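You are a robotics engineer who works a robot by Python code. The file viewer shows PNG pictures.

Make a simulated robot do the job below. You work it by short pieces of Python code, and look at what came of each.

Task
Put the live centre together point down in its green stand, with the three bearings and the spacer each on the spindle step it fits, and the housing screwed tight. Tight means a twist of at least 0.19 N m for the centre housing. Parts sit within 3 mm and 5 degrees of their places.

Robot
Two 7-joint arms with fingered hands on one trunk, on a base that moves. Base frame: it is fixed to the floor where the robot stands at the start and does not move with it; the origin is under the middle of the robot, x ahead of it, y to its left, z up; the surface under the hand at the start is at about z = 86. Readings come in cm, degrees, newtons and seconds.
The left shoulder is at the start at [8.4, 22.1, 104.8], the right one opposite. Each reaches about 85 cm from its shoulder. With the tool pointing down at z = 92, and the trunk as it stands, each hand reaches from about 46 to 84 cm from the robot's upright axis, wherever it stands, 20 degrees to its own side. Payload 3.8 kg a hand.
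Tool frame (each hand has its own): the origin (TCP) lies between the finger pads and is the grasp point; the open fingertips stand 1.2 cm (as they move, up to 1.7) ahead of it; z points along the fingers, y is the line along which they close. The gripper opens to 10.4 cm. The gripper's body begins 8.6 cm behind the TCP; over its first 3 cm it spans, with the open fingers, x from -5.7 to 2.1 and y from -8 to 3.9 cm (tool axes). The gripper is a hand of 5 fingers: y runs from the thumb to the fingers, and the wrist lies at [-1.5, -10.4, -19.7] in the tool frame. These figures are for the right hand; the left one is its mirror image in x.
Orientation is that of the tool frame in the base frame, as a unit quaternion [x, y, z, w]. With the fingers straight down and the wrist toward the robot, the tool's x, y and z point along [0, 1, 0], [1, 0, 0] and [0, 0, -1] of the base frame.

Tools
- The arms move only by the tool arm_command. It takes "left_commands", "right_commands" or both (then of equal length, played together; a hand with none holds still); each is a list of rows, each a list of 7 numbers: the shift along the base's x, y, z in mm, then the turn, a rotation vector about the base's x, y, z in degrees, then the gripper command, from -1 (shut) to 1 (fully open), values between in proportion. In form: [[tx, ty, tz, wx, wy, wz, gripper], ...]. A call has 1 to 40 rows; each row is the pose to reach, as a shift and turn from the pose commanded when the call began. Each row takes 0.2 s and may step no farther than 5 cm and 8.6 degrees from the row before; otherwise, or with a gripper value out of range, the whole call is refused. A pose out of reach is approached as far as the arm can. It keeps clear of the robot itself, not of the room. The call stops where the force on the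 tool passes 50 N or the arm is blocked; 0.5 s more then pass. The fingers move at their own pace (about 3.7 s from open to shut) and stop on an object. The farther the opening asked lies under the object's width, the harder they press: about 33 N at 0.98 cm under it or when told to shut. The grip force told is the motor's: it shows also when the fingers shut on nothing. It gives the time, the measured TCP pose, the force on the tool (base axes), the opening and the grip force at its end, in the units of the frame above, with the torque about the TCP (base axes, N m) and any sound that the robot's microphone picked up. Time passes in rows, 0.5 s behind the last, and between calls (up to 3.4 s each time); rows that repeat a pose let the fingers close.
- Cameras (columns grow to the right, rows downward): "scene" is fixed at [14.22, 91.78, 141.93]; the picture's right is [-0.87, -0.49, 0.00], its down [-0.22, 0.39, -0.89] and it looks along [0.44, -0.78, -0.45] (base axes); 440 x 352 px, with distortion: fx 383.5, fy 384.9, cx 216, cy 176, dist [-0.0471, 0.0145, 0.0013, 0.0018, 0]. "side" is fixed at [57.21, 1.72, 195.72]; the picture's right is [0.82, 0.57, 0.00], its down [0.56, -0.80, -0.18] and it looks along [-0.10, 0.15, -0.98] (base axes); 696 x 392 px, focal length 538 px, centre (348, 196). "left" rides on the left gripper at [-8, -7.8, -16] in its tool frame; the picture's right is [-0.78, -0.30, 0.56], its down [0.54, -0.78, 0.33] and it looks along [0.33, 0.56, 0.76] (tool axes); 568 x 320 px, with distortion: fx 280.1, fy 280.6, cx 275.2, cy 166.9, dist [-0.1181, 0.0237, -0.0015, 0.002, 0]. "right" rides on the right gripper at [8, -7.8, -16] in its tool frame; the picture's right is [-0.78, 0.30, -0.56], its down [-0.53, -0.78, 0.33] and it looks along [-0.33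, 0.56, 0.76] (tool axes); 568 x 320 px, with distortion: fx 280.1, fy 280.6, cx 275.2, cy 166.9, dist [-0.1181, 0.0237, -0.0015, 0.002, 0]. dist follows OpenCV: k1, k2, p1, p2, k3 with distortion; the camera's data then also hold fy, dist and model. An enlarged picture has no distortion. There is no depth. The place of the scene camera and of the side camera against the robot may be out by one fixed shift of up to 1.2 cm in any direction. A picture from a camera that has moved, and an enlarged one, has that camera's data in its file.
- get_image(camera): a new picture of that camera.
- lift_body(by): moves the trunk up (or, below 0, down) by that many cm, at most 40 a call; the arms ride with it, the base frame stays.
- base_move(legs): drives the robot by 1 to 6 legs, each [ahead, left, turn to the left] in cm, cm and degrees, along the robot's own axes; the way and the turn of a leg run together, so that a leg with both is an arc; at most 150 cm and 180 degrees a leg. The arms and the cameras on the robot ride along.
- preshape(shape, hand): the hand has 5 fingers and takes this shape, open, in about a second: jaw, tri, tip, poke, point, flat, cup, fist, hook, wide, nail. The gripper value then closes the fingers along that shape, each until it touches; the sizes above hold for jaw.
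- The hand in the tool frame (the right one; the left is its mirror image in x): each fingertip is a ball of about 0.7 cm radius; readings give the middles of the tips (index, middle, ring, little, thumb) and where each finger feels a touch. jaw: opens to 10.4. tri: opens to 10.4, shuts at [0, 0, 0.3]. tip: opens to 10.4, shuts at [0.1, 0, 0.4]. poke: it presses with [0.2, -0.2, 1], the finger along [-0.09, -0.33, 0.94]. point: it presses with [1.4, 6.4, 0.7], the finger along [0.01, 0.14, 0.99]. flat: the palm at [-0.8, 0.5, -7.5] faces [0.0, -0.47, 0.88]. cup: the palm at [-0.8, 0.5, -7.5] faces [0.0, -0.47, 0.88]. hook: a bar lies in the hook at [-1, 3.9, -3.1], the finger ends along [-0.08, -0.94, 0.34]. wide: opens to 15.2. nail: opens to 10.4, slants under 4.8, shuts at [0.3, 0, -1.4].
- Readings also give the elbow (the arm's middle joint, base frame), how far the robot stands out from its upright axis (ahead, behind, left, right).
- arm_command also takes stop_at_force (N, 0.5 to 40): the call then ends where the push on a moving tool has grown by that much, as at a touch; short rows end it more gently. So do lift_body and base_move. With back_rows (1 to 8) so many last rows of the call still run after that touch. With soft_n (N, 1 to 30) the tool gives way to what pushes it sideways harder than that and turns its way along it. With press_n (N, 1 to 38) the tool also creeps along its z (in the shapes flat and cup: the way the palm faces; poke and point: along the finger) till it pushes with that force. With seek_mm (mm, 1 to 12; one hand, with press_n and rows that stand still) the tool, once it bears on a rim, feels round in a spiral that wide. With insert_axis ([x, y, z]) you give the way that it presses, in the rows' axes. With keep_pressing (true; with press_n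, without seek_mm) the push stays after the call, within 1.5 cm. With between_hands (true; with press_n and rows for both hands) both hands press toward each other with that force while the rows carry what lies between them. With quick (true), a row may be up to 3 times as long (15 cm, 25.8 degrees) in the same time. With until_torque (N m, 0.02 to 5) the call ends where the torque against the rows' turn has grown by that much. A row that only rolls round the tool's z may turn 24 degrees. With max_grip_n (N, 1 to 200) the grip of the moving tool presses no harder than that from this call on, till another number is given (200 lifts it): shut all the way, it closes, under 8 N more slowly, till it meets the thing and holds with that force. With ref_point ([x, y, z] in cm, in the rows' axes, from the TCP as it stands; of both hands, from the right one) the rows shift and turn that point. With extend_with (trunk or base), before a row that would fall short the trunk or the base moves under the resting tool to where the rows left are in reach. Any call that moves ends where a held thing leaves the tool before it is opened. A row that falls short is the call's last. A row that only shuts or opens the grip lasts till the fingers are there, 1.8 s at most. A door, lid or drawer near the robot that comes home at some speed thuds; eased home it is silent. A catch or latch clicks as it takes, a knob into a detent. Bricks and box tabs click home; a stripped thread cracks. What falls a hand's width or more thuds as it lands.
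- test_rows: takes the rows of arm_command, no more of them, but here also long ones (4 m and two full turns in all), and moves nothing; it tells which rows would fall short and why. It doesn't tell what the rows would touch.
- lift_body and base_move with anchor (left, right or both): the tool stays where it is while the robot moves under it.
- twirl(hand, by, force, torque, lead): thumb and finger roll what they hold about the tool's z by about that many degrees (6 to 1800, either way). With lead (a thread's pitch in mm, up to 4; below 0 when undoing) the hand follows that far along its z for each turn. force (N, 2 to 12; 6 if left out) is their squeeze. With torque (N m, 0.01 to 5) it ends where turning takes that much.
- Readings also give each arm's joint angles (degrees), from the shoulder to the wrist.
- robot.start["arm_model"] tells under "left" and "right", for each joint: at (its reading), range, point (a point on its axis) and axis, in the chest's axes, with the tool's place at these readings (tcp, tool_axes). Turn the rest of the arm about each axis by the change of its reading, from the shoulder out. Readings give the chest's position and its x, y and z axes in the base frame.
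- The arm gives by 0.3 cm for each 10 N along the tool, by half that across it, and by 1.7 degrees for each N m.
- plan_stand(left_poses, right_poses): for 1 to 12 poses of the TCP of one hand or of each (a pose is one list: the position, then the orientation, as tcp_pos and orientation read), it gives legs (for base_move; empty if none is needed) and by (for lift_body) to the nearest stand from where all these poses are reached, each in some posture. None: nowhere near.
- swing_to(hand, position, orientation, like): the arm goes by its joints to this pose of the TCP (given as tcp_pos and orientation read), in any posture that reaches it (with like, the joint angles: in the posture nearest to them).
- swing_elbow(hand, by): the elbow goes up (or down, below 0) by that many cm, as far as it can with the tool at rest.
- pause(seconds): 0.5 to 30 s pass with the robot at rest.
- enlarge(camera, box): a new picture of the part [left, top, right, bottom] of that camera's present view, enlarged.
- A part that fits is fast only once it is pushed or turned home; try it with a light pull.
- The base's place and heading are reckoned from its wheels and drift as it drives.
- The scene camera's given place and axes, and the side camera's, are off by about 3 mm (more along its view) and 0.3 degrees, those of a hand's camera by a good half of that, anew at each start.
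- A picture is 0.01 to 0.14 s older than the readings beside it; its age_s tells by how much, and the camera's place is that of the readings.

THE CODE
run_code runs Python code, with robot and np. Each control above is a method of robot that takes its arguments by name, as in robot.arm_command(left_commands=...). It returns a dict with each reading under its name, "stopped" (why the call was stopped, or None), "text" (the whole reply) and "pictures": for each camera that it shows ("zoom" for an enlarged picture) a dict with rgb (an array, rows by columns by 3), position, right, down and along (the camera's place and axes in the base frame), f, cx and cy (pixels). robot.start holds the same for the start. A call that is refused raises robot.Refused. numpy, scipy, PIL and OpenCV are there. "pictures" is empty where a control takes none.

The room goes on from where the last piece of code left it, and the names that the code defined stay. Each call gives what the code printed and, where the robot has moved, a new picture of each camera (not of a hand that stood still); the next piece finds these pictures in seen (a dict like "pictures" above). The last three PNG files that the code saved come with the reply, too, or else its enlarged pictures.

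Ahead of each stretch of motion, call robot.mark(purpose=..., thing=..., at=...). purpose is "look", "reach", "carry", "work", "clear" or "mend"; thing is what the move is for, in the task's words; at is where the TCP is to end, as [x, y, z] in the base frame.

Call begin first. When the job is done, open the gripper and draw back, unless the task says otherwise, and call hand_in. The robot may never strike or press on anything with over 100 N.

Request:
begin()

```text
The code runs in /workdir/runs/start0.
clock: 0.0
left_tcp_pos: [39.21, 35.47, 116.97]
left_orientation: [0.707, 0.707, 0.0, 0.0]
left_wrist_force: [-0.5, 0.1, -0.1]
left_ft_torque: [-0.02, 0.01, -0.02]
left_finger_gap: 10.38
left_gripper_force: 0.0
left_shape: jaw
left_fingertips: [[-0.63, 5.79, 0.26], [1.17, 5.87, 0.47], [2.75, 6.05, -0.01], [4.26, 5.74, -1.9], [0.07, -5.88, 0.18]]
left_joint angles: [31.9, 105.4, 34.6, 109.8, 108.4, -97.6, 28.1]
left_elbow: [8.1, 49.52, 114.69]
right_tcp_pos: [54.72, -0.53, 119.66]
right_orientation: [0.707, 0.707, 0.0, 0.0]
right_wrist_force: [-0.2, 0.2, 0.8]
right_ft_torque: [-0.01, -0.01, 0.04]
right_finger_gap: 10.39
right_gripper_force: 0.1
right_shape: jaw
right_fingertips: [[0.58, 5.74, 0.25], [-1.12, 5.92, 0.29], [-2.76, 5.88, -0.09], [-4.32, 5.68, -1.88], [0.02, -5.94, 0.23]]
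right_joint angles: [131.9, 12.5, -63.9, 72.0, -107.7, 109.0, -125.7]
right_elbow: [33.54, -26.09, 119.19]
trunk travel left (down, up): [-13.8, 31.8]
robot x, y, heading: [-0.3, -0.18, -0.0]
stands out: [62.4, 31.6, 57.1, 33.6]
chest position: [4.49, 0.05, 105.87]
chest axes: [[0.9653, 0.0, -0.261], [0.0, 1.0, -0.0001], [0.261, 0.0001, 0.9653]]
at 0 s; pictures: scene, right, left, side
```

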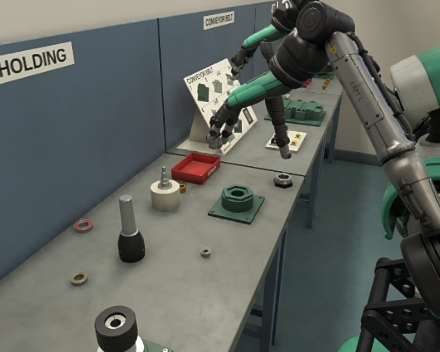

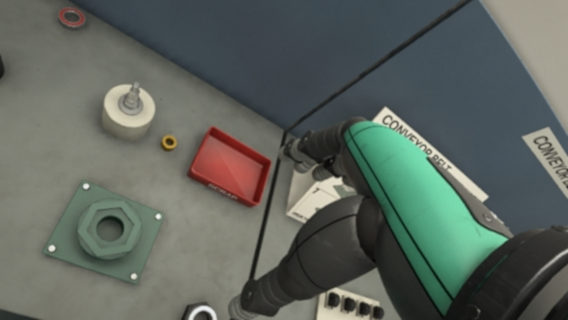

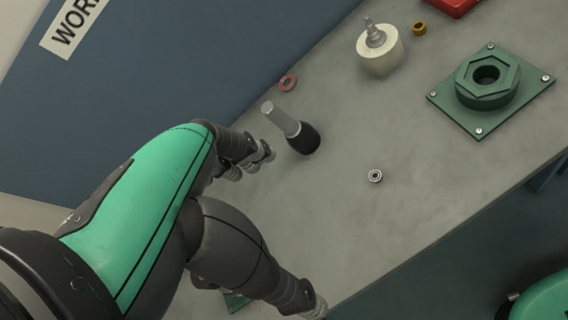

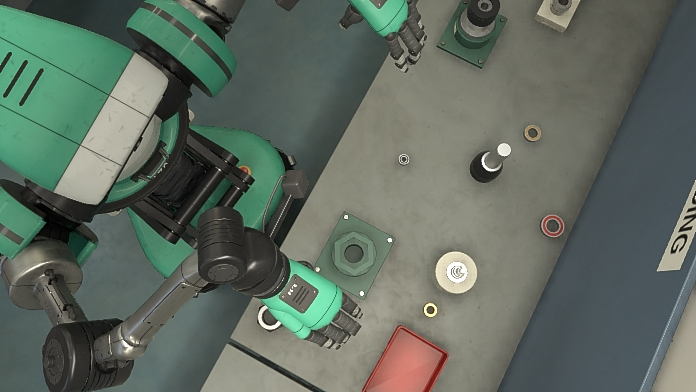

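```python
from PIL import Image
import json
print(robot.start.keys())
for k,v in robot.start['pictures'].items():
    print(k,{a:b for a,b in v.items() if a!='rgb'})
print(robot.start['arm_model'])
def zoom(cam,box,name):
    r=robot.enlarge(camera=cam,box=box)
    p=r['pictures']['zoom']
    Image.fromarray(p['rgb']).save(name)
    return p
z1=zoom('scene',[130,150,230,230],'z1.png')
z2=zoom('scene',[195,160,305,240],'z2.png')
z3=zoom('scene',[55,185,175,295],'z3.png')
print({a:b for a,b in z1.items() if a!='rgb'},z1['rgb'].shape)
```

```text
dict_keys(['stopped', 'text', 'clock', 'left_tcp_pos', 'left_orientation', 'left_wrist_force', 'left_ft_torque', 'left_finger_gap', 'left_gripper_force', 'left_shape', 'left_fingertips', 'left_joint angles', 'left_elbow', 'right_tcp_pos', 'right_orientation', 'right_wrist_force', 'right_ft_torque', 'right_finger_gap', 'right_gripper_force', 'right_shape', 'right_fingertips', 'right_joint angles', 'right_elbow', 'trunk travel left (down, up)', 'robot x, y, heading', 'stands out', 'chest position', 'chest axes', 'pictures', 'arm_model'])
scene {'position': array([ 14.22,  91.78, 141.93]), 'right': array([-0.8731, -0.4875,  0.    ]), 'down': array([-0.2194,  0.3929, -0.893 ]), 'along': array([ 0.4354, -0.7797, -0.45  ]), 'f': 383.5, 'cx': 216.0, 'cy': 176.0, 'fy': 384.9, 'dist': array([-0.0471,  0.0145,  0.0013,  0.0018,  0.    ]), 'model': 'radial', 'age_s': 0.104}
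right {'position': array([ 46.98,   7.48, 135.5 ]), 'right': array([ 0.2965, -0.7766,  0.556 ]), 'down': array([-0.7771, -0.5345, -0.3322]), 'along': array([ 0.5552, -0.3336, -0.7619]), 'f': 280.1, 'cx': 275.2, 'cy': 166.9, 'fy': 280.6, 'dist': array([-0.1181,  0.0237, -0.0015,  0.002 ,  0.    ]), 'model': 'radial', 'age_s': 0.035}
left {'position': array([ 31.36,  27.49, 132.93]), 'right': array([-0.296 , -0.7758, -0.5573]), 'down': array([-0.7764,  0.5352, -0.3328]), 'along': array([ 0.5565,  0.3342, -0.7607]), 'f': 280.1, 'cx': 275.2, 'cy': 166.9, 'fy': 280.6, 'dist': array([-0.1181,  0.0237, -0.0015,  0.002 ,  0.    ]), 'model': 'radial', 'age_s': 0.034}
side {'position': array([ 57.21,   1.72, 195.72]), 'right': array([0.8187, 0.5742, 0.    ]), 'down': array([ 0.5646, -0.8049, -0.1829]), 'along': array([-0.105 ,  0.1497, -0.9831]), 'f': 538.5, 'cx': 348.0, 'cy': 196.0, 'age_s': 0.093}
{'left': {'at': [31.9, 105.43, 34.64, 109.76, 108.39, -97.57, 28.15], 'range': [[-66.0, 170.0], [-23.0, 147.0], [-147.0, 147.0], [2.0, 144.0], [-164.0, 164.0], [-115.0, 115.0], [-172.0, 172.0]], 'point': [[3.96, 15.2, 0.02], [3.96, 22.1, 0.02], [2.73, 30.54, 2.0], [1.07, 49.8, 9.28], [5.62, 47.42, 18.9], [15.26, 36.97, 36.08], [19.6, 36.97, 32.71]], 'axis': [[0.0, -1.0, -0.0001], [0.8488, 0.0, 0.5287], [0.1407, -0.9639, -0.2259], [0.9017, 0.219, -0.3728], [-0.4323, 0.4683, -0.7706], [-0.29, -0.8814, -0.373], [-0.7895, 0.0001, 0.6138]], 'slides': [False, False, False, False, False, False, False], 'tcp': [30.49, 35.47, 19.77], 'tool_axes': [[0.0006, 1.0, 0.0006], [0.9653, -0.0007, 0.2611], [0.2611, 0.0005, -0.9653]]}, 'right': {'at': [131.9, 12.47, -63.88, 72.02, -107.68, 109.04, -125.73], 'range': [[-66.0, 170.0], [-23.0, 147.0], [-147.0, 147.0], [2.0, 144.0], [-164.0, 164.0], [-115.0,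 115.0], [-172.0, 172.0]], 'point': [[3.96, -15.22, 0.02], [3.97, -22.12, 0.02], [10.33, -24.01, 5.73], [24.74, -25.83, 20.42], [27.78, -19.19, 28.51], [29.6, -2.08, 42.7], [33.94, -2.08, 39.32]], 'axis': [[0.0, -1.0, -0.0001], [0.668, 0.0001, -0.7441], [0.7266, -0.2159, 0.6523], [-0.6705, -0.4299, 0.6046], [0.0818, 0.7672, 0.6362], [-0.4989, 0.5841, -0.6402], [0.7889, 0.0003, -0.6145]], 'slides': [False, False, False, False, False, False, False], 'tcp': [44.82, -0.57, 26.37], 'tool_axes': [[-0.0002, 1.0, 0.0003], [0.9655, 0.0001, 0.2603], [0.2603, 0.0003, -0.9655]]}}
{'position': array([ 14.22,  91.78, 141.93]), 'right': array([-0.8731, -0.4875,  0.    ]), 'down': array([-0.2194,  0.3929, -0.893 ]), 'along': array([ 0.4354, -0.7797, -0.45  ]), 'f': 1680.0, 'cx': 378.4, 'cy': 114.0, 'age_s': 0.104} (351, 440, 3)
at 0 s; pictures: z1.png, z2.png, z3.png
```

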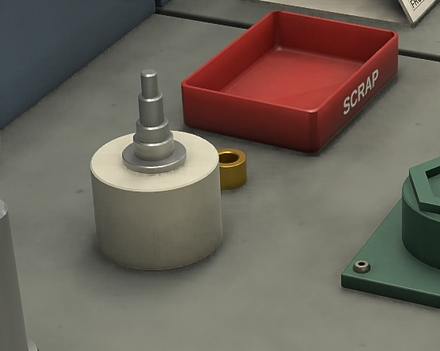

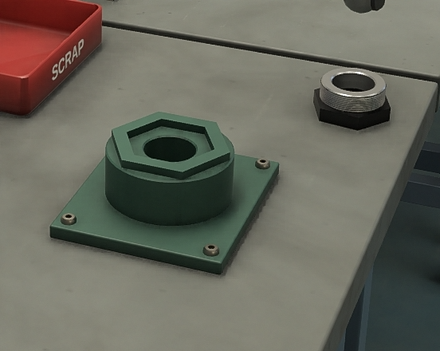

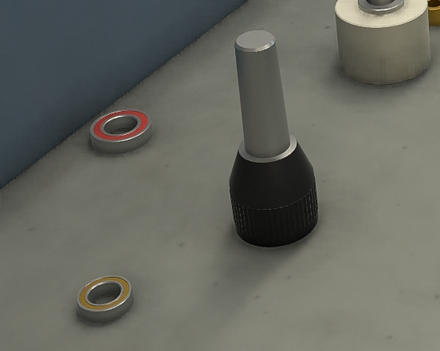

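```python
z1=zoom('side',[300,205,416,305],'z1.png')
z2=zoom('side',[400,240,516,325],'z2.png')
z3=zoom('side',[420,0,600,100],'z3.png')
print({a:b for a,b in z1.items() if a!='rgb'},z1['rgb'].shape)
```

```text
{'position': array([ 57.21,   1.72, 195.72]), 'right': array([0.8187, 0.5742, 0.    ]), 'down': array([ 0.5646, -0.8049, -0.1829]), 'along': array([-0.105 ,  0.1497, -0.9831]), 'f': 2110.9, 'cx': 308.8, 'cy': -35.3, 'age_s': 0.093} (392, 696, 3)
at 0 s; pictures: z1.png, z2.png, z3.png
```

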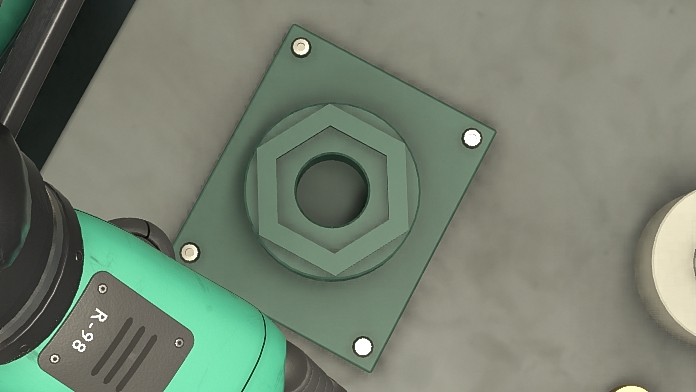

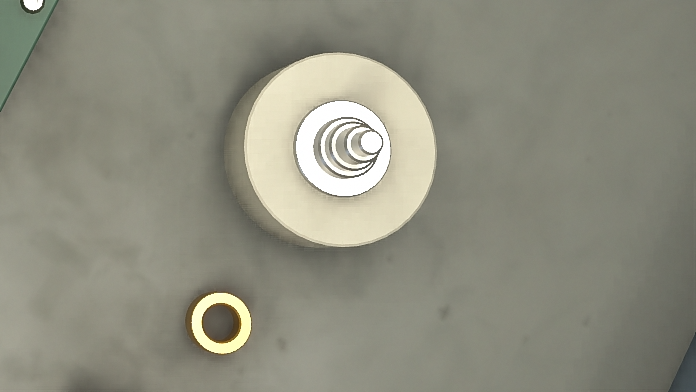

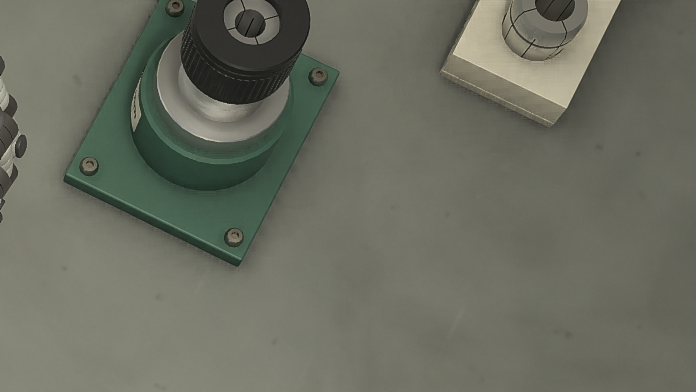

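```python
z1=zoom('right',[85,70,195,160],'z1.png')
z2=zoom('right',[30,175,180,290],'z2.png')
z3=zoom('scene',[60,270,180,352],'z3.png')
print({a:b for a,b in z1.items() if a!='rgb'},z1['rgb'].shape)
```

```text
{'position': array([ 46.98,   7.48, 135.5 ]), 'right': array([ 0.2965, -0.7766,  0.556 ]), 'down': array([-0.7771, -0.5345, -0.3322]), 'along': array([ 0.5552, -0.3336, -0.7619]), 'f': 923.2, 'cx': 755.5, 'cy': 341.9, 'age_s': 0.035} (319, 568, 3)
at 0 s; pictures: z1.png, z2.png, z3.png
```

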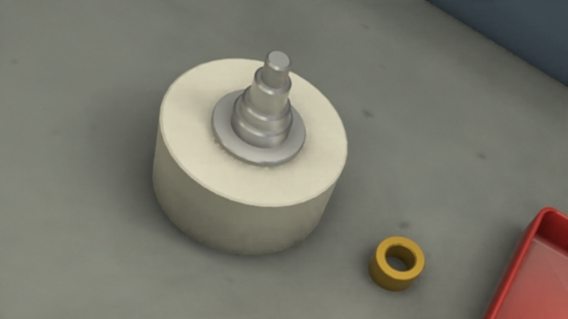

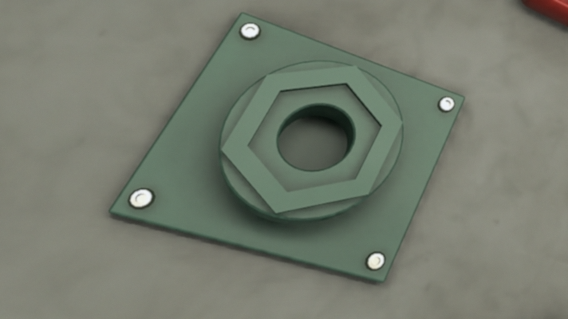

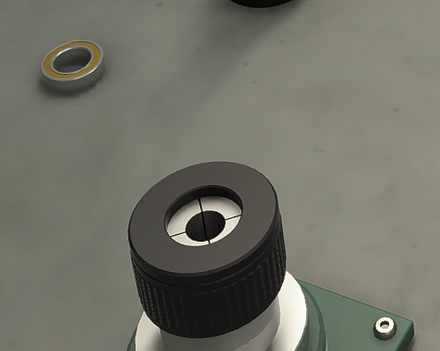

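```python
import cv2
from scipy.spatial.transform import Rotation as R
from scipy.optimize import least_squares
from PIL import ImageDraw
def camM(p): return np.array([p['right'],p['down'],p['along']])
def proj(p,X):
    X=np.atleast_2d(X); c=(X-p['position'])@camM(p).T
    x=c[:,0]/c[:,2]; y=c[:,1]/c[:,2]
    if 'dist' in p:
        k1,k2,p1,p2,k3=p['dist']; r2=x*x+y*y; rad=1+k1*r2+k2*r2**2+k3*r2**3
        x,y=x*rad+2*p1*x*y+p2*(r2+2*x*x), y*rad+p1*(r2+2*y*y)+2*p2*x*y
    return np.c_[p['f']*x+p['cx'],p.get('fy',p['f'])*y+p['cy']]
def ray(p,u,v):
    if 'dist' in p:
        K=np.array([[p['f'],0,p['cx']],[0,p['fy'],p['cy']],[0,0,1]])
        x,y=cv2.undistortPoints(np.array([[[u,v]]],float),K,np.array(p['dist']))[0,0]
    else: x,y=(u-p['cx'])/p['f'],(v-p['cy'])/p.get('fy',p['f'])
    d=np.array([x,y,1])@camM(p); return d/np.linalg.norm(d)
def onz(p,u,v,z):
    d=ray(p,u,v); return p['position']+d*(z-p['position'][2])/d[2]
def tri(obs):
    A=np.zeros((3,3));b=np.zeros(3)
    for p,u,v in obs:
        d=ray(p,u,v);M=np.eye(3)-np.outer(d,d);A+=M;b+=M@p['position']
    X=np.linalg.solve(A,b)
    return X,[np.round(np.linalg.norm(np.cross(X-p['position'],ray(p,u,v))),2) for p,u,v in obs]
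P0=robot.start['pictures']
def zat(cam,X,k=6,name=None,p=None):
    if p is None: p=robot.get_image(camera=cam)['pictures'][cam]
    h,w=p['rgb'].shape[:2]
    u,v=proj(p,X)[0]; bw,bh=w/k,h/k
    l=min(max(u-bw/2,0),w-bw); t=min(max(v-bh/2,0),h-bh)
    z=robot.enlarge(camera=cam,box=[int(round(l)),int(round(t)),int(round(l+bw)),int(round(t+bh))])['pictures']['zoom']
    if name: Image.fromarray(z['rgb']).save(name)
    return z
def mont(ims,name,cols=2):
    ims=[i['rgb'] if isinstance(i,dict) else np.array(i) for i in ims]
    h=max(i.shape[0] for i in ims);w=max(i.shape[1] for i in ims);rows=(len(ims)+cols-1)//cols
    M=np.zeros((rows*h,cols*w,3),np.uint8)
    for k,i in enumerate(ims): M[(k//cols)*h:(k//cols)*h+i.shape[0],(k%cols)*w:(k%cols)*w+i.shape[1]]=i
    Image.fromarray(M).save(name)
np.set_printoptions(precision=3,suppress=True)
rough={}
for n,obs in dict(red=[('side',552,226),('scene',83,224),('left',288,82),('right',72,17)],
  small=[('side',404,159),('scene',206,251),('left',375,175)],
  spacer=[('side',430,310),('scene',182,186),('left',420,26),('right',169,141)],
  yel=[('side',533,132),('scene',79,277)],
  sptop=[('side',462,274),('scene',164,167),('left',367,19),('right',136,85)],
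  htop=[('side',504,150),('scene',125,198),('left',267,107)],
  stand=[('side',354,254),('scene',237,194),('left',487,73),('right',109,227)],
  cap=[('side',270,318),('scene',283,177)]).items():
    X,e=tri([(P0[c],u,v) for c,u,v in obs]); rough[n]=X; print(n,X,e)
Z={}
for n in ['red','yel','small','spacer']:
    for c in ['side','scene','left','right']:
        u,v=proj(P0[c],rough[n])[0]; h,w=P0[c]['rgb'].shape[:2]
        if 0<u<w and 0<v<h: Z[n,c]=zat(c,rough[n],6,p=P0[c])
mont([Z[n,'side'] for n in ['red','yel','small','spacer']],'z1.png')
mont([Z[n,'scene'] for n in ['red','yel','small','spacer']],'z2.png')
mont([Z['red','left'],Z['red','right'],Z['small','left'],Z['spacer','right']],'z3.png')
```

```text
red [83.694 36.767 86.985] [np.float64(0.63), np.float64(0.36), np.float64(0.21), np.float64(0.46)]
small [50.895 31.059 87.34 ] [np.float64(0.32), np.float64(0.31), np.float64(0.54)]
spacer [72.262  8.577 87.953] [np.float64(0.41), np.float64(0.2), np.float64(0.06), np.float64(0.52)]
yel [69.581 51.792 87.025] [np.float64(0.04), np.float64(0.04)]
sptop [72.122 16.876 97.502] [np.float64(0.32), np.float64(0.05), np.float64(0.23), np.float64(0.34)]
htop [ 65.687  39.219 101.099] [np.float64(0.3), np.float64(0.23), np.float64(0.37)]
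stand [53.997  8.802 90.551] [np.float64(0.5), np.float64(0.36), np.float64(0.41), np.float64(0.35)]
cap [ 47.378 -10.325  88.535] [np.float64(0.19), np.float64(0.19)]
at 0 s; pictures: z1.png, z2.png, z3.png
```

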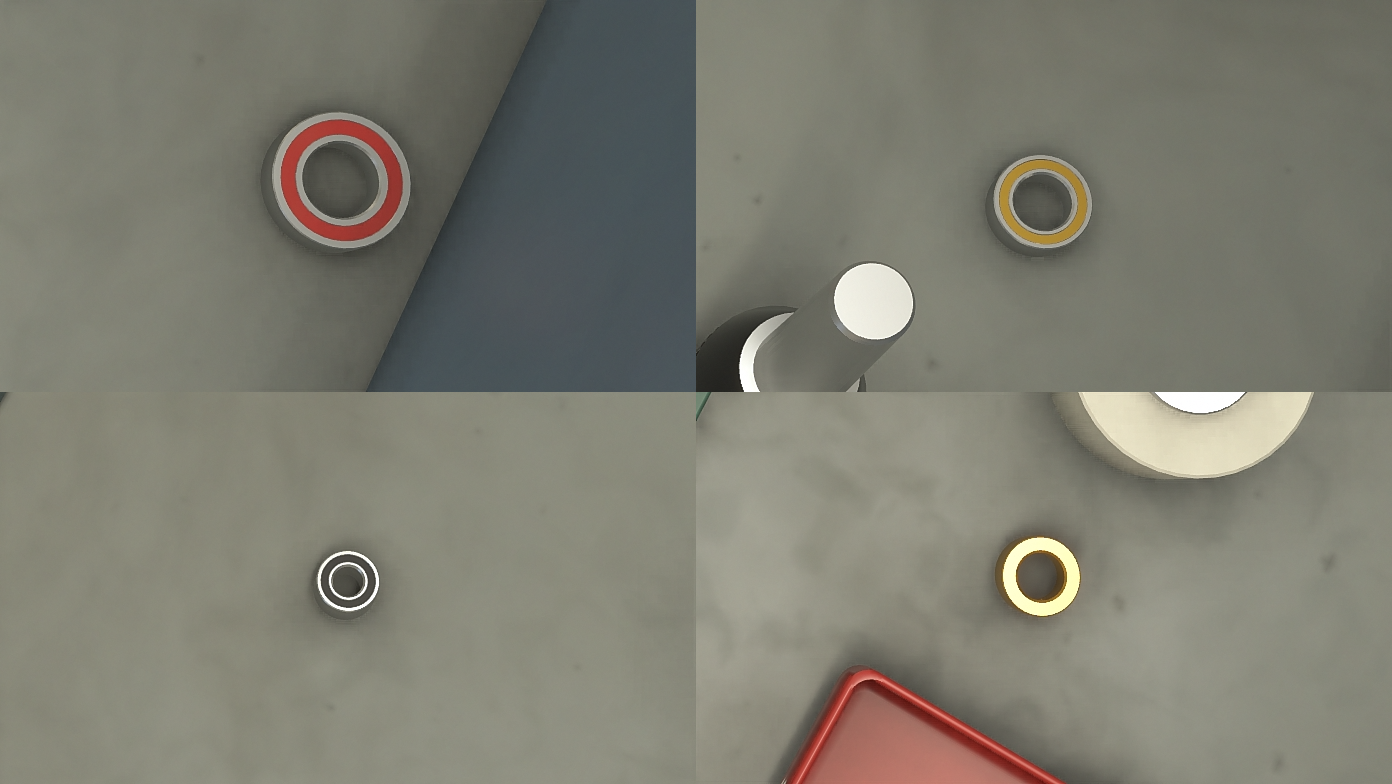

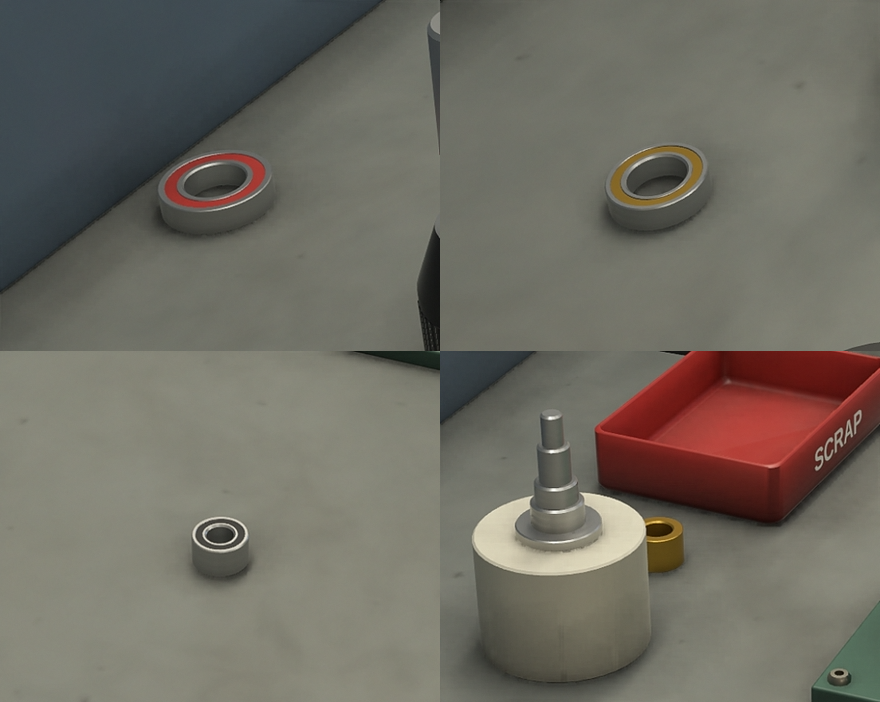

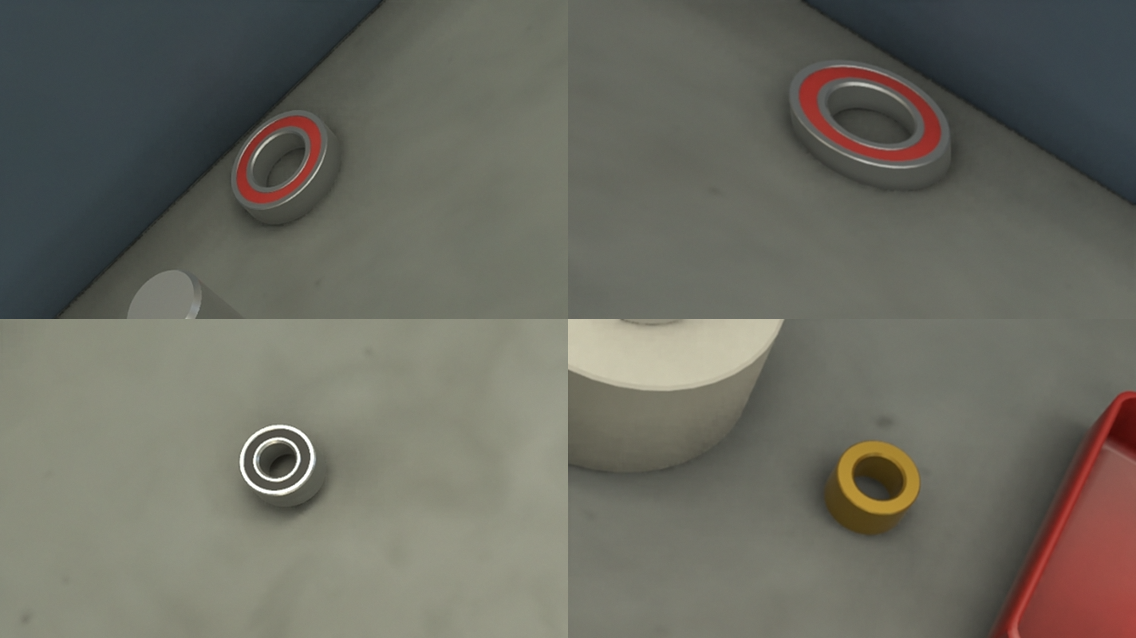

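```python
def up(p,s=2,box=None):
    q=dict(p); im=p['rgb']
    if box is not None:
        l,t,r,b=box; im=im[t:b,l:r]; q['cx']=p['cx']-l; q['cy']=p['cy']-t
    q['rgb']=cv2.resize(im,None,fx=s,fy=s,interpolation=cv2.INTER_CUBIC)
    q['f']=p['f']*s
    if 'fy' in p:q['fy']=p['fy']*s
    q['cx']=(q['cx']+.5)*s-.5; q['cy']=(q['cy']+.5)*s-.5
    return q
for c in ['side','scene','left','right']:
    Z['stand',c]=zat(c,rough['stand'],6 if c in('side','scene') else 4.5,p=P0[c])
    Z['sp',c]=zat(c,rough['sptop']-[0,0,3.5],6,p=P0[c])
    if c!='right': Z['h',c]=zat(c,rough['htop']-[0,0,7.5],6 if c=='side' else 4.5,p=P0[c])
    if c!='left': Z['cap',c]=zat(c,rough['cap'],6,p=P0[c])
mont([Z['stand',c] for c in ['side','scene','left','right']],'z1.png')
mont([Z['sp',c] for c in ['side','scene','left','right']],'z2.png')
mont([Z['h','side'],Z['h','scene'],Z['h','left'],Z['cap','side'],Z['cap','scene'],Z['cap','right']],'z3.png')
```

```text
at 0 s; pictures: z1.png, z2.png, z3.png
```

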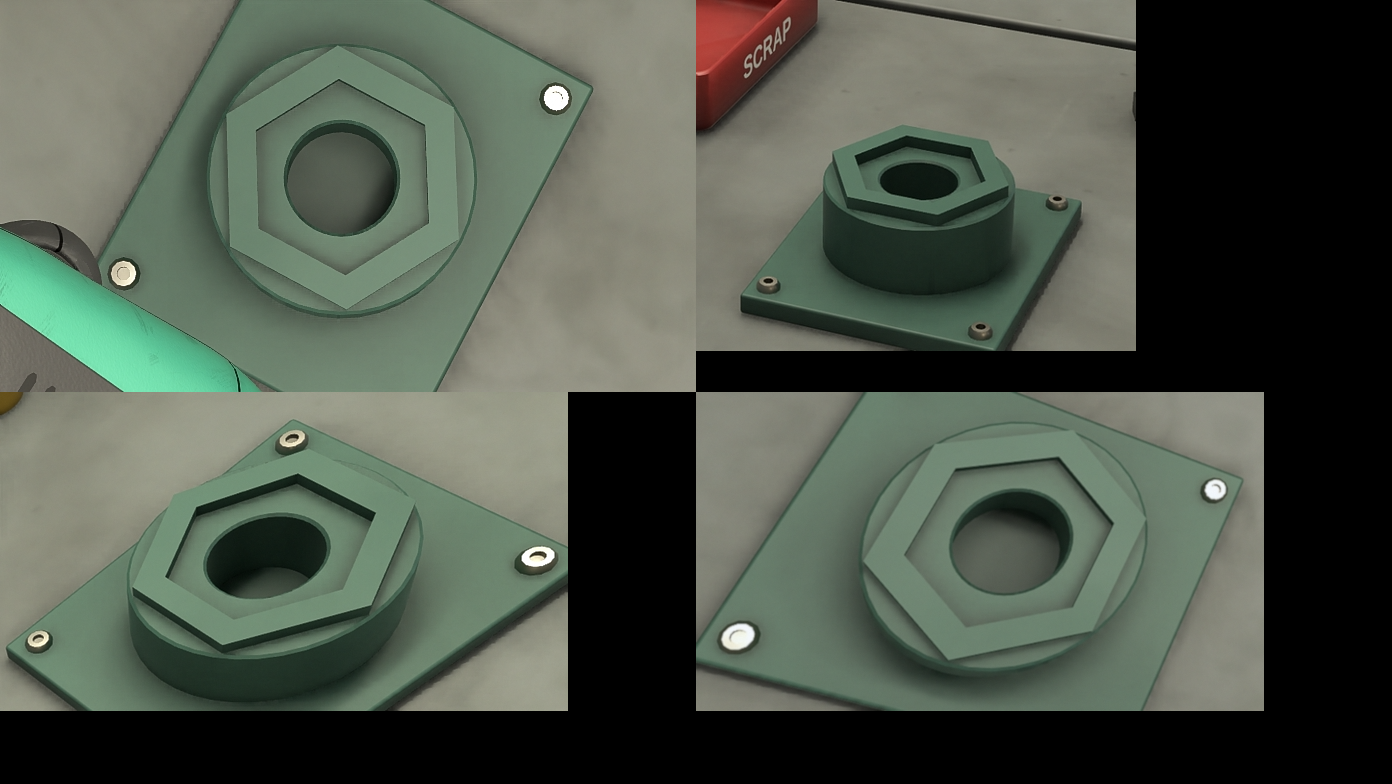

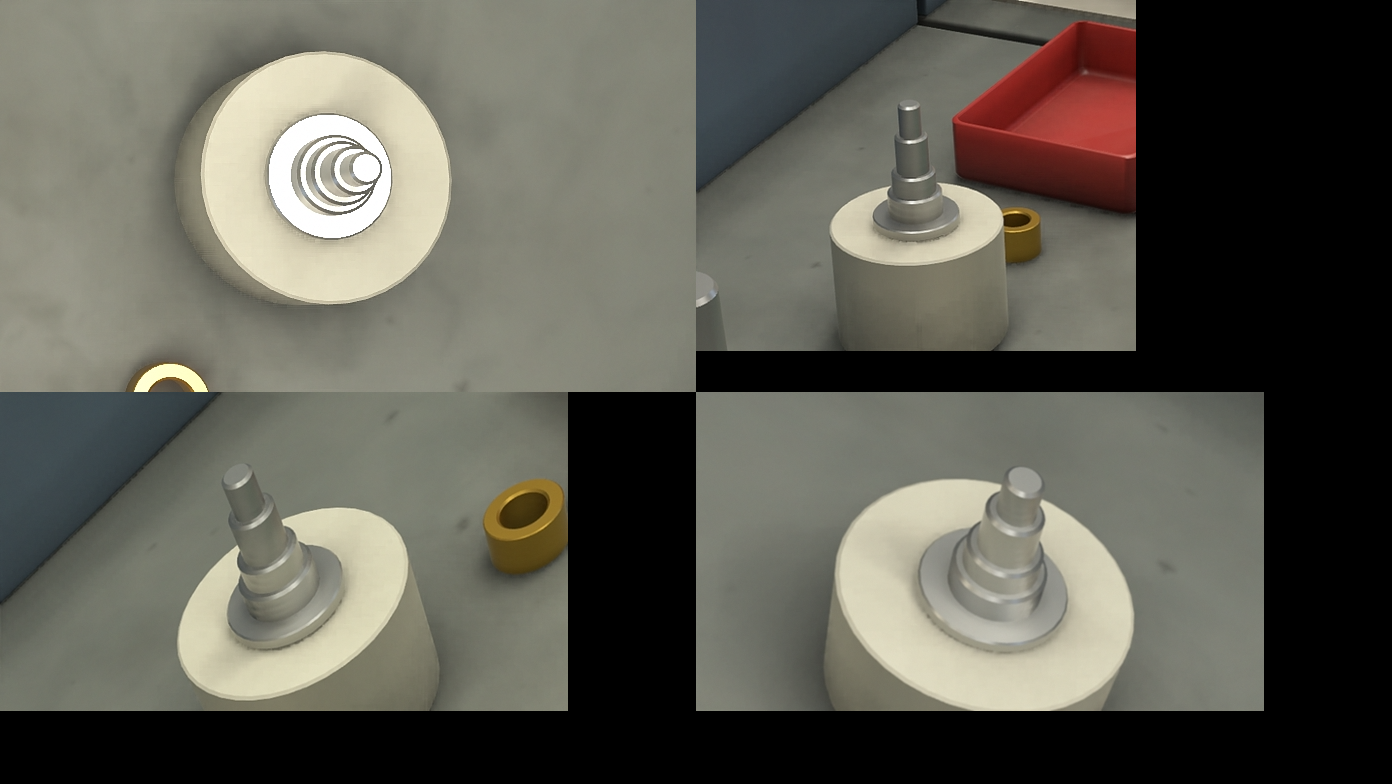

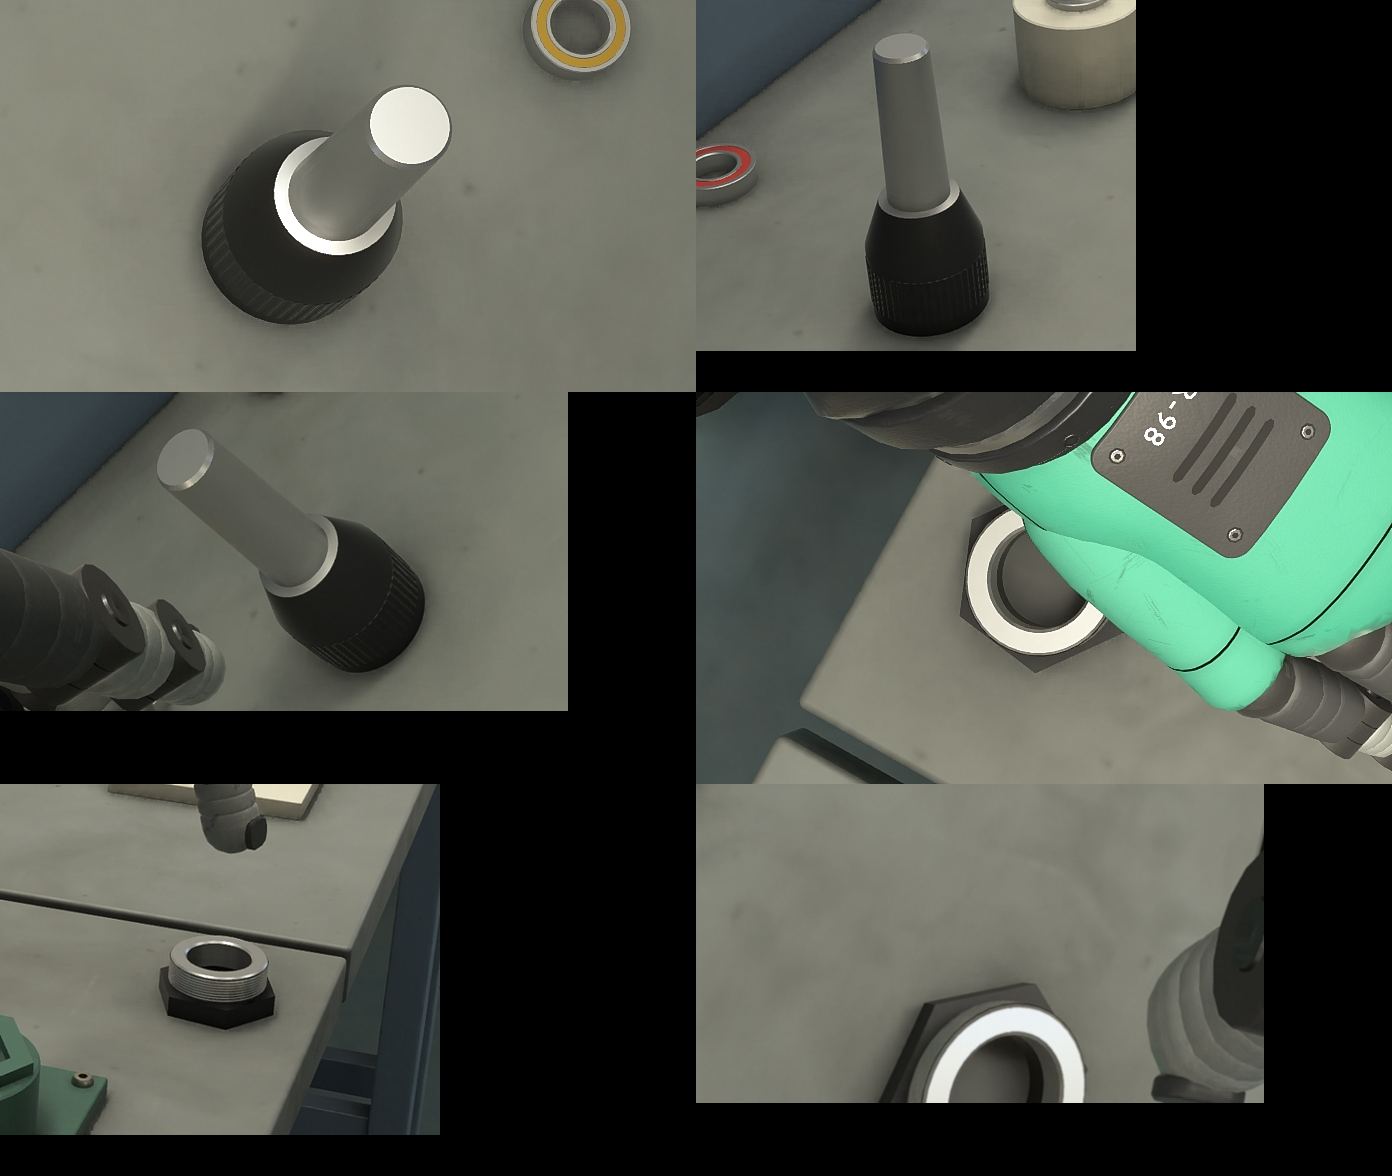

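```python
obs=[]
def add(n,key,u,v): obs.append((n,key[1],Z[key],u,v))
add('red',('red','side'),342,180);add('red',('red','scene'),216,180);add('red',('red','left'),280,158);add('red',('red','right'),303,113)
add('yel',('yel','side'),347,201);add('yel',('yel','scene'),217,173)
add('small',('small','side'),348,189);add('small',('small','scene'),220,183);add('small',('small','left'),277,141)
add('spacer',('spacer','side'),345.5,184.5);add('spacer',('spacer','scene'),220,177);add('spacer',('spacer','right'),311,158);add('spacer',('sp','left'),524,118)
add('sptop',('sp','side'),366.5,168);add('sptop',('sp','scene'),213,103.5);add('sptop',('sp','left'),238,83);add('sptop',('sp','right'),328,90)
add('htop',('h','side'),410,125);add('htop',('h','scene'),205,45);add('htop',('h','left'),185,65)
add('cap',('cap','side'),342,188);add('cap',('cap','scene'),219,171)
hexp=dict(side=[(339,79),(426,125),(429,224),(346,275),(258,228),(256,129)],
 scene=[(u-696,v) for u,v in [(906,136),(972,147),(986,178),(935,199),(868,187),(855,156)]],
 left=[(u,v-392) for u,v in [(298,474),(376,513),(349,587),(236,619),(165,577),(196,507)]],
 right=[(u-696,v-392) for u,v in [(955,469),(1059,457),(1114,523),(1073,606),(964,627),(904,555)]])
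scr=dict(side=[(556,98),(123,273)],scene=[(72,283),(284.5,327.5),(361,200)],left=[(292,46.5),(538,165),(38,247)],right=[(519,97.5),(42,244)])
for c in hexp:
    pts=np.array([onz(Z['stand',c],u,v,90.8) for u,v in hexp[c]]); m=pts.mean(0)
    for (u,v),q in zip(hexp[c],pts):
        a=np.degrees(np.arctan2(*(q-m)[1::-1])); add('hex%d'%(int(round(a/60))%6),('stand',c),u,v)
    for (u,v) in scr[c]:
        q=onz(Z['stand',c],u,v,87.3)-m; add('scr%d%d'%(q[0]>0,q[1]>0),('stand',c),u,v)
cams=['side','scene','left','right']
def corr(p,d):
    q=dict(p); Rm=R.from_rotvec(np.radians(d[3:6])).as_matrix()
    q['position']=p['position']+d[:3]
    for k in('right','down','along'): q[k]=Rm@p[k]
    return q
names=sorted({o[0] for o in obs})
X0=np.array([tri([(o[2],o[3],o[4]) for o in obs if o[0]==n])[0] for n in names])
def unpack(x):
    D={c:x[6*i:6*i+6].copy() for i,c in enumerate(cams)}; s=x[24:27]
    return D,s,dict(zip(names,x[27:].reshape(-1,3)))
def res(x):
    D,s,X=unpack(x); r=[]
    for c in cams:
        k=1 if c in('side','scene') else .55
        r+=list(D[c][:3]/(.25*k))+list(D[c][3:]/(.22*k))
        if k==1: D[c][:3]+=s
    r+=list(s/.6)
    for n,c,p,u,v in obs: r+=list((proj(corr(p,D[c]),X[n])[0]-[u,v])/1.0)
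    return np.array(r)
sol=least_squares(res,np.r_[np.zeros(27),X0.ravel()])
D,s,X=unpack(sol.x); print(D,s)
for c in('side','scene'): D[c][:3]+=s
cov=np.linalg.inv(sol.jac.T@sol.jac); sd=np.sqrt(np.diag(cov))[27:].reshape(-1,3)
for n,e in zip(names,sd): print(n,X[n],e)
print(np.sqrt(np.mean(sol.fun[27:]**2)),np.abs(sol.fun[27:]).max())
H=np.array([X['hex%d'%i] for i in range(6)]);hc=H.mean(0);print(hc,np.linalg.norm(H-hc,axis=1),np.degrees(np.arctan2((H-hc)[:,1],(H-hc)[:,0]))%60)
```

```text
{'side': array([ 0.014, -0.094,  0.115,  0.082, -0.089,  0.164]), 'scene': array([ 0.1  , -0.012, -0.159, -0.011, -0.055, -0.076]), 'left': array([-0.043, -0.064,  0.061, -0.007,  0.006, -0.077]), 'right': array([ 0.008,  0.096, -0.048,  0.005,  0.043,  0.062])} [ 0.661 -0.61  -0.252]
cap [ 48.014 -10.821  88.506] [0.129 0.162 0.23 ]
hex0 [57.454  8.901 90.906] [0.133 0.122 0.2  ]
hex1 [55.513 11.448 91.004] [0.129 0.119 0.197]
hex2 [52.355 11.035 91.058] [0.124 0.119 0.195]
hex3 [51.091  8.129 91.123] [0.122 0.121 0.197]
hex4 [53.055  5.613 90.965] [0.126 0.125 0.2  ]
hex5 [56.214  6.007 90.923] [0.131 0.125 0.201]
htop [ 66.153  38.907 100.992] [0.147 0.136 0.161]
red [83.992 36.665 86.99 ] [0.204 0.145 0.22 ]
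scr00 [50.059  1.964 87.176] [0.126 0.134 0.218]
scr01 [48.59  13.902 87.13 ] [0.123 0.122 0.207]
scr10 [59.99   3.193 87.233] [0.15  0.139 0.245]
scr11 [58.542 15.113 87.095] [0.138 0.121 0.213]
small [51.435 30.749 86.953] [0.126 0.125 0.203]
spacer [72.813  8.317 87.674] [0.173 0.129 0.221]
sptop [72.419 16.809 97.649] [0.162 0.118 0.177]
yel [70.343 51.163 86.798] [0.172 0.165 0.218]
0.683516360414963 3.325152897076805
[54.281  8.522 90.996] [3.198 3.175 3.166 3.216 3.157 3.173] [6.813 7.152 7.461 7.029 7.155 7.552]
at 0 s; pictures: none, as the robot has not moved
```

```python
def C(p,c): return corr(p,D[c])
def circ(c,r,n=90,nrm=None,ph=0):
    t=np.linspace(0,2*np.pi,n+1)+np.radians(ph); L=np.c_[r*np.cos(t),r*np.sin(t),0*t]
    if nrm is not None:
        nrm=np.array(nrm,float)/np.linalg.norm(nrm); ax=np.cross([0,0,1],nrm)
        if np.linalg.norm(ax)>1e-9: L=R.from_rotvec(ax/np.linalg.norm(ax)*np.arccos(nrm[2])).apply(L)
    return np.array(c)+L
def ov(p,curves,s=2,box=None,col=(0,255,255)):
    q=up(p,s,box); im=q['rgb'].copy()
    for cv in curves:
        uv=proj(q,cv)
        if len(uv)>20:
            for u,v in uv[::2]: cv2.circle(im,(int(round(u*16)),int(round(v*16))),12,col,-1,cv2.LINE_AA,4)
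        elif len(uv)==1: cv2.drawMarker(im,tuple(int(round(a)) for a in uv[0]),(255,0,255),cv2.MARKER_CROSS,12,1)
        else: cv2.polylines(im,[np.round(uv*16).astype(np.int32)],False,(255,0,255),1,cv2.LINE_AA,4)
    return im
def prof(xy,pr,z0=0): return [circ([xy[0],xy[1],z0+z],r) for z,r in pr]
def bx(p,Xc,w,h):
    u,v=proj(p,Xc)[0];Hh,W=p['rgb'].shape[:2]
    l=int(min(max(u-w/2,0),max(W-w,0)));t=int(min(max(v-h/2,0),max(Hh-h,0)));return [l,t,l+w,t+h]
sp=X['sptop']
spprof=[(97.55,.5),(96.05,.75),(94.3,1.0),(93.35,1.25),(92.3,2.0),(91.9,4.0),(86,4.0)]
ims=[]
for c in cams:
    p=C(Z['sp',c],c); ims.append(ov(p,prof(sp,spprof),3,bx(p,sp-[0,0,3.5],240,240)))
mont(ims,'z1.png')
h=X['htop']
hprof=[(100.99,1.15),(100.8,1.3),(93.2,1.45),(93.1,1.9),(90,2.85),(86,2.85)]
ims=[]
for c in cams[:3]:
    p=C(Z['h',c],c); ims.append(ov(p,prof(h,hprof),2,bx(p,h-[0,0,7.5],340,340)))
mont(ims,'z2.png')
cp=X['cap']
for c,pts in dict(side=[(960-696,615-392),(1035-696,673-392),(972-696,518-392)],scene=[(168,1002-784),(225,1014-784),(274,1000-784),(159,981-784)],right=[(925-696,1002-784),(1036-696,983-784)]).items():
    for u,v in pts:
        q=onz(C(Z['cap',c],c),u,v,87.0)-cp; print(c,np.hypot(*q[:2]),np.degrees(np.arctan2(q[1],q[0]))%60)
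ims=[]
for c in ['side','scene','right']:
    p=C(Z['cap',c],c); ims.append(ov(p,prof(cp,[(88.5,2.5),(88.5,1.7)])+[circ([cp[0],cp[1],z],3.1,6,ph=57) for z in(86,87)],3,bx(p,cp-[0,0,1],220,220)))
mont(ims,'z3.png')
```

```text
side 2.9949982723729187 58.299700856727256
side 3.0296516989239044 0.45073772234960785
side 3.127939222322083 56.96524380115045
scene 3.6803104348480966 7.5386429166453155
scene 3.5802625492382942 55.790225899889876
scene 3.261028148076588 49.48656979262179
scene 3.0289646963980403 28.73447819302003
right 3.4094550397845462 3.7603194937556097
right 3.109932354063677 0.2863437266326351
at 0 s; pictures: z1.png, z2.png, z3.png
```

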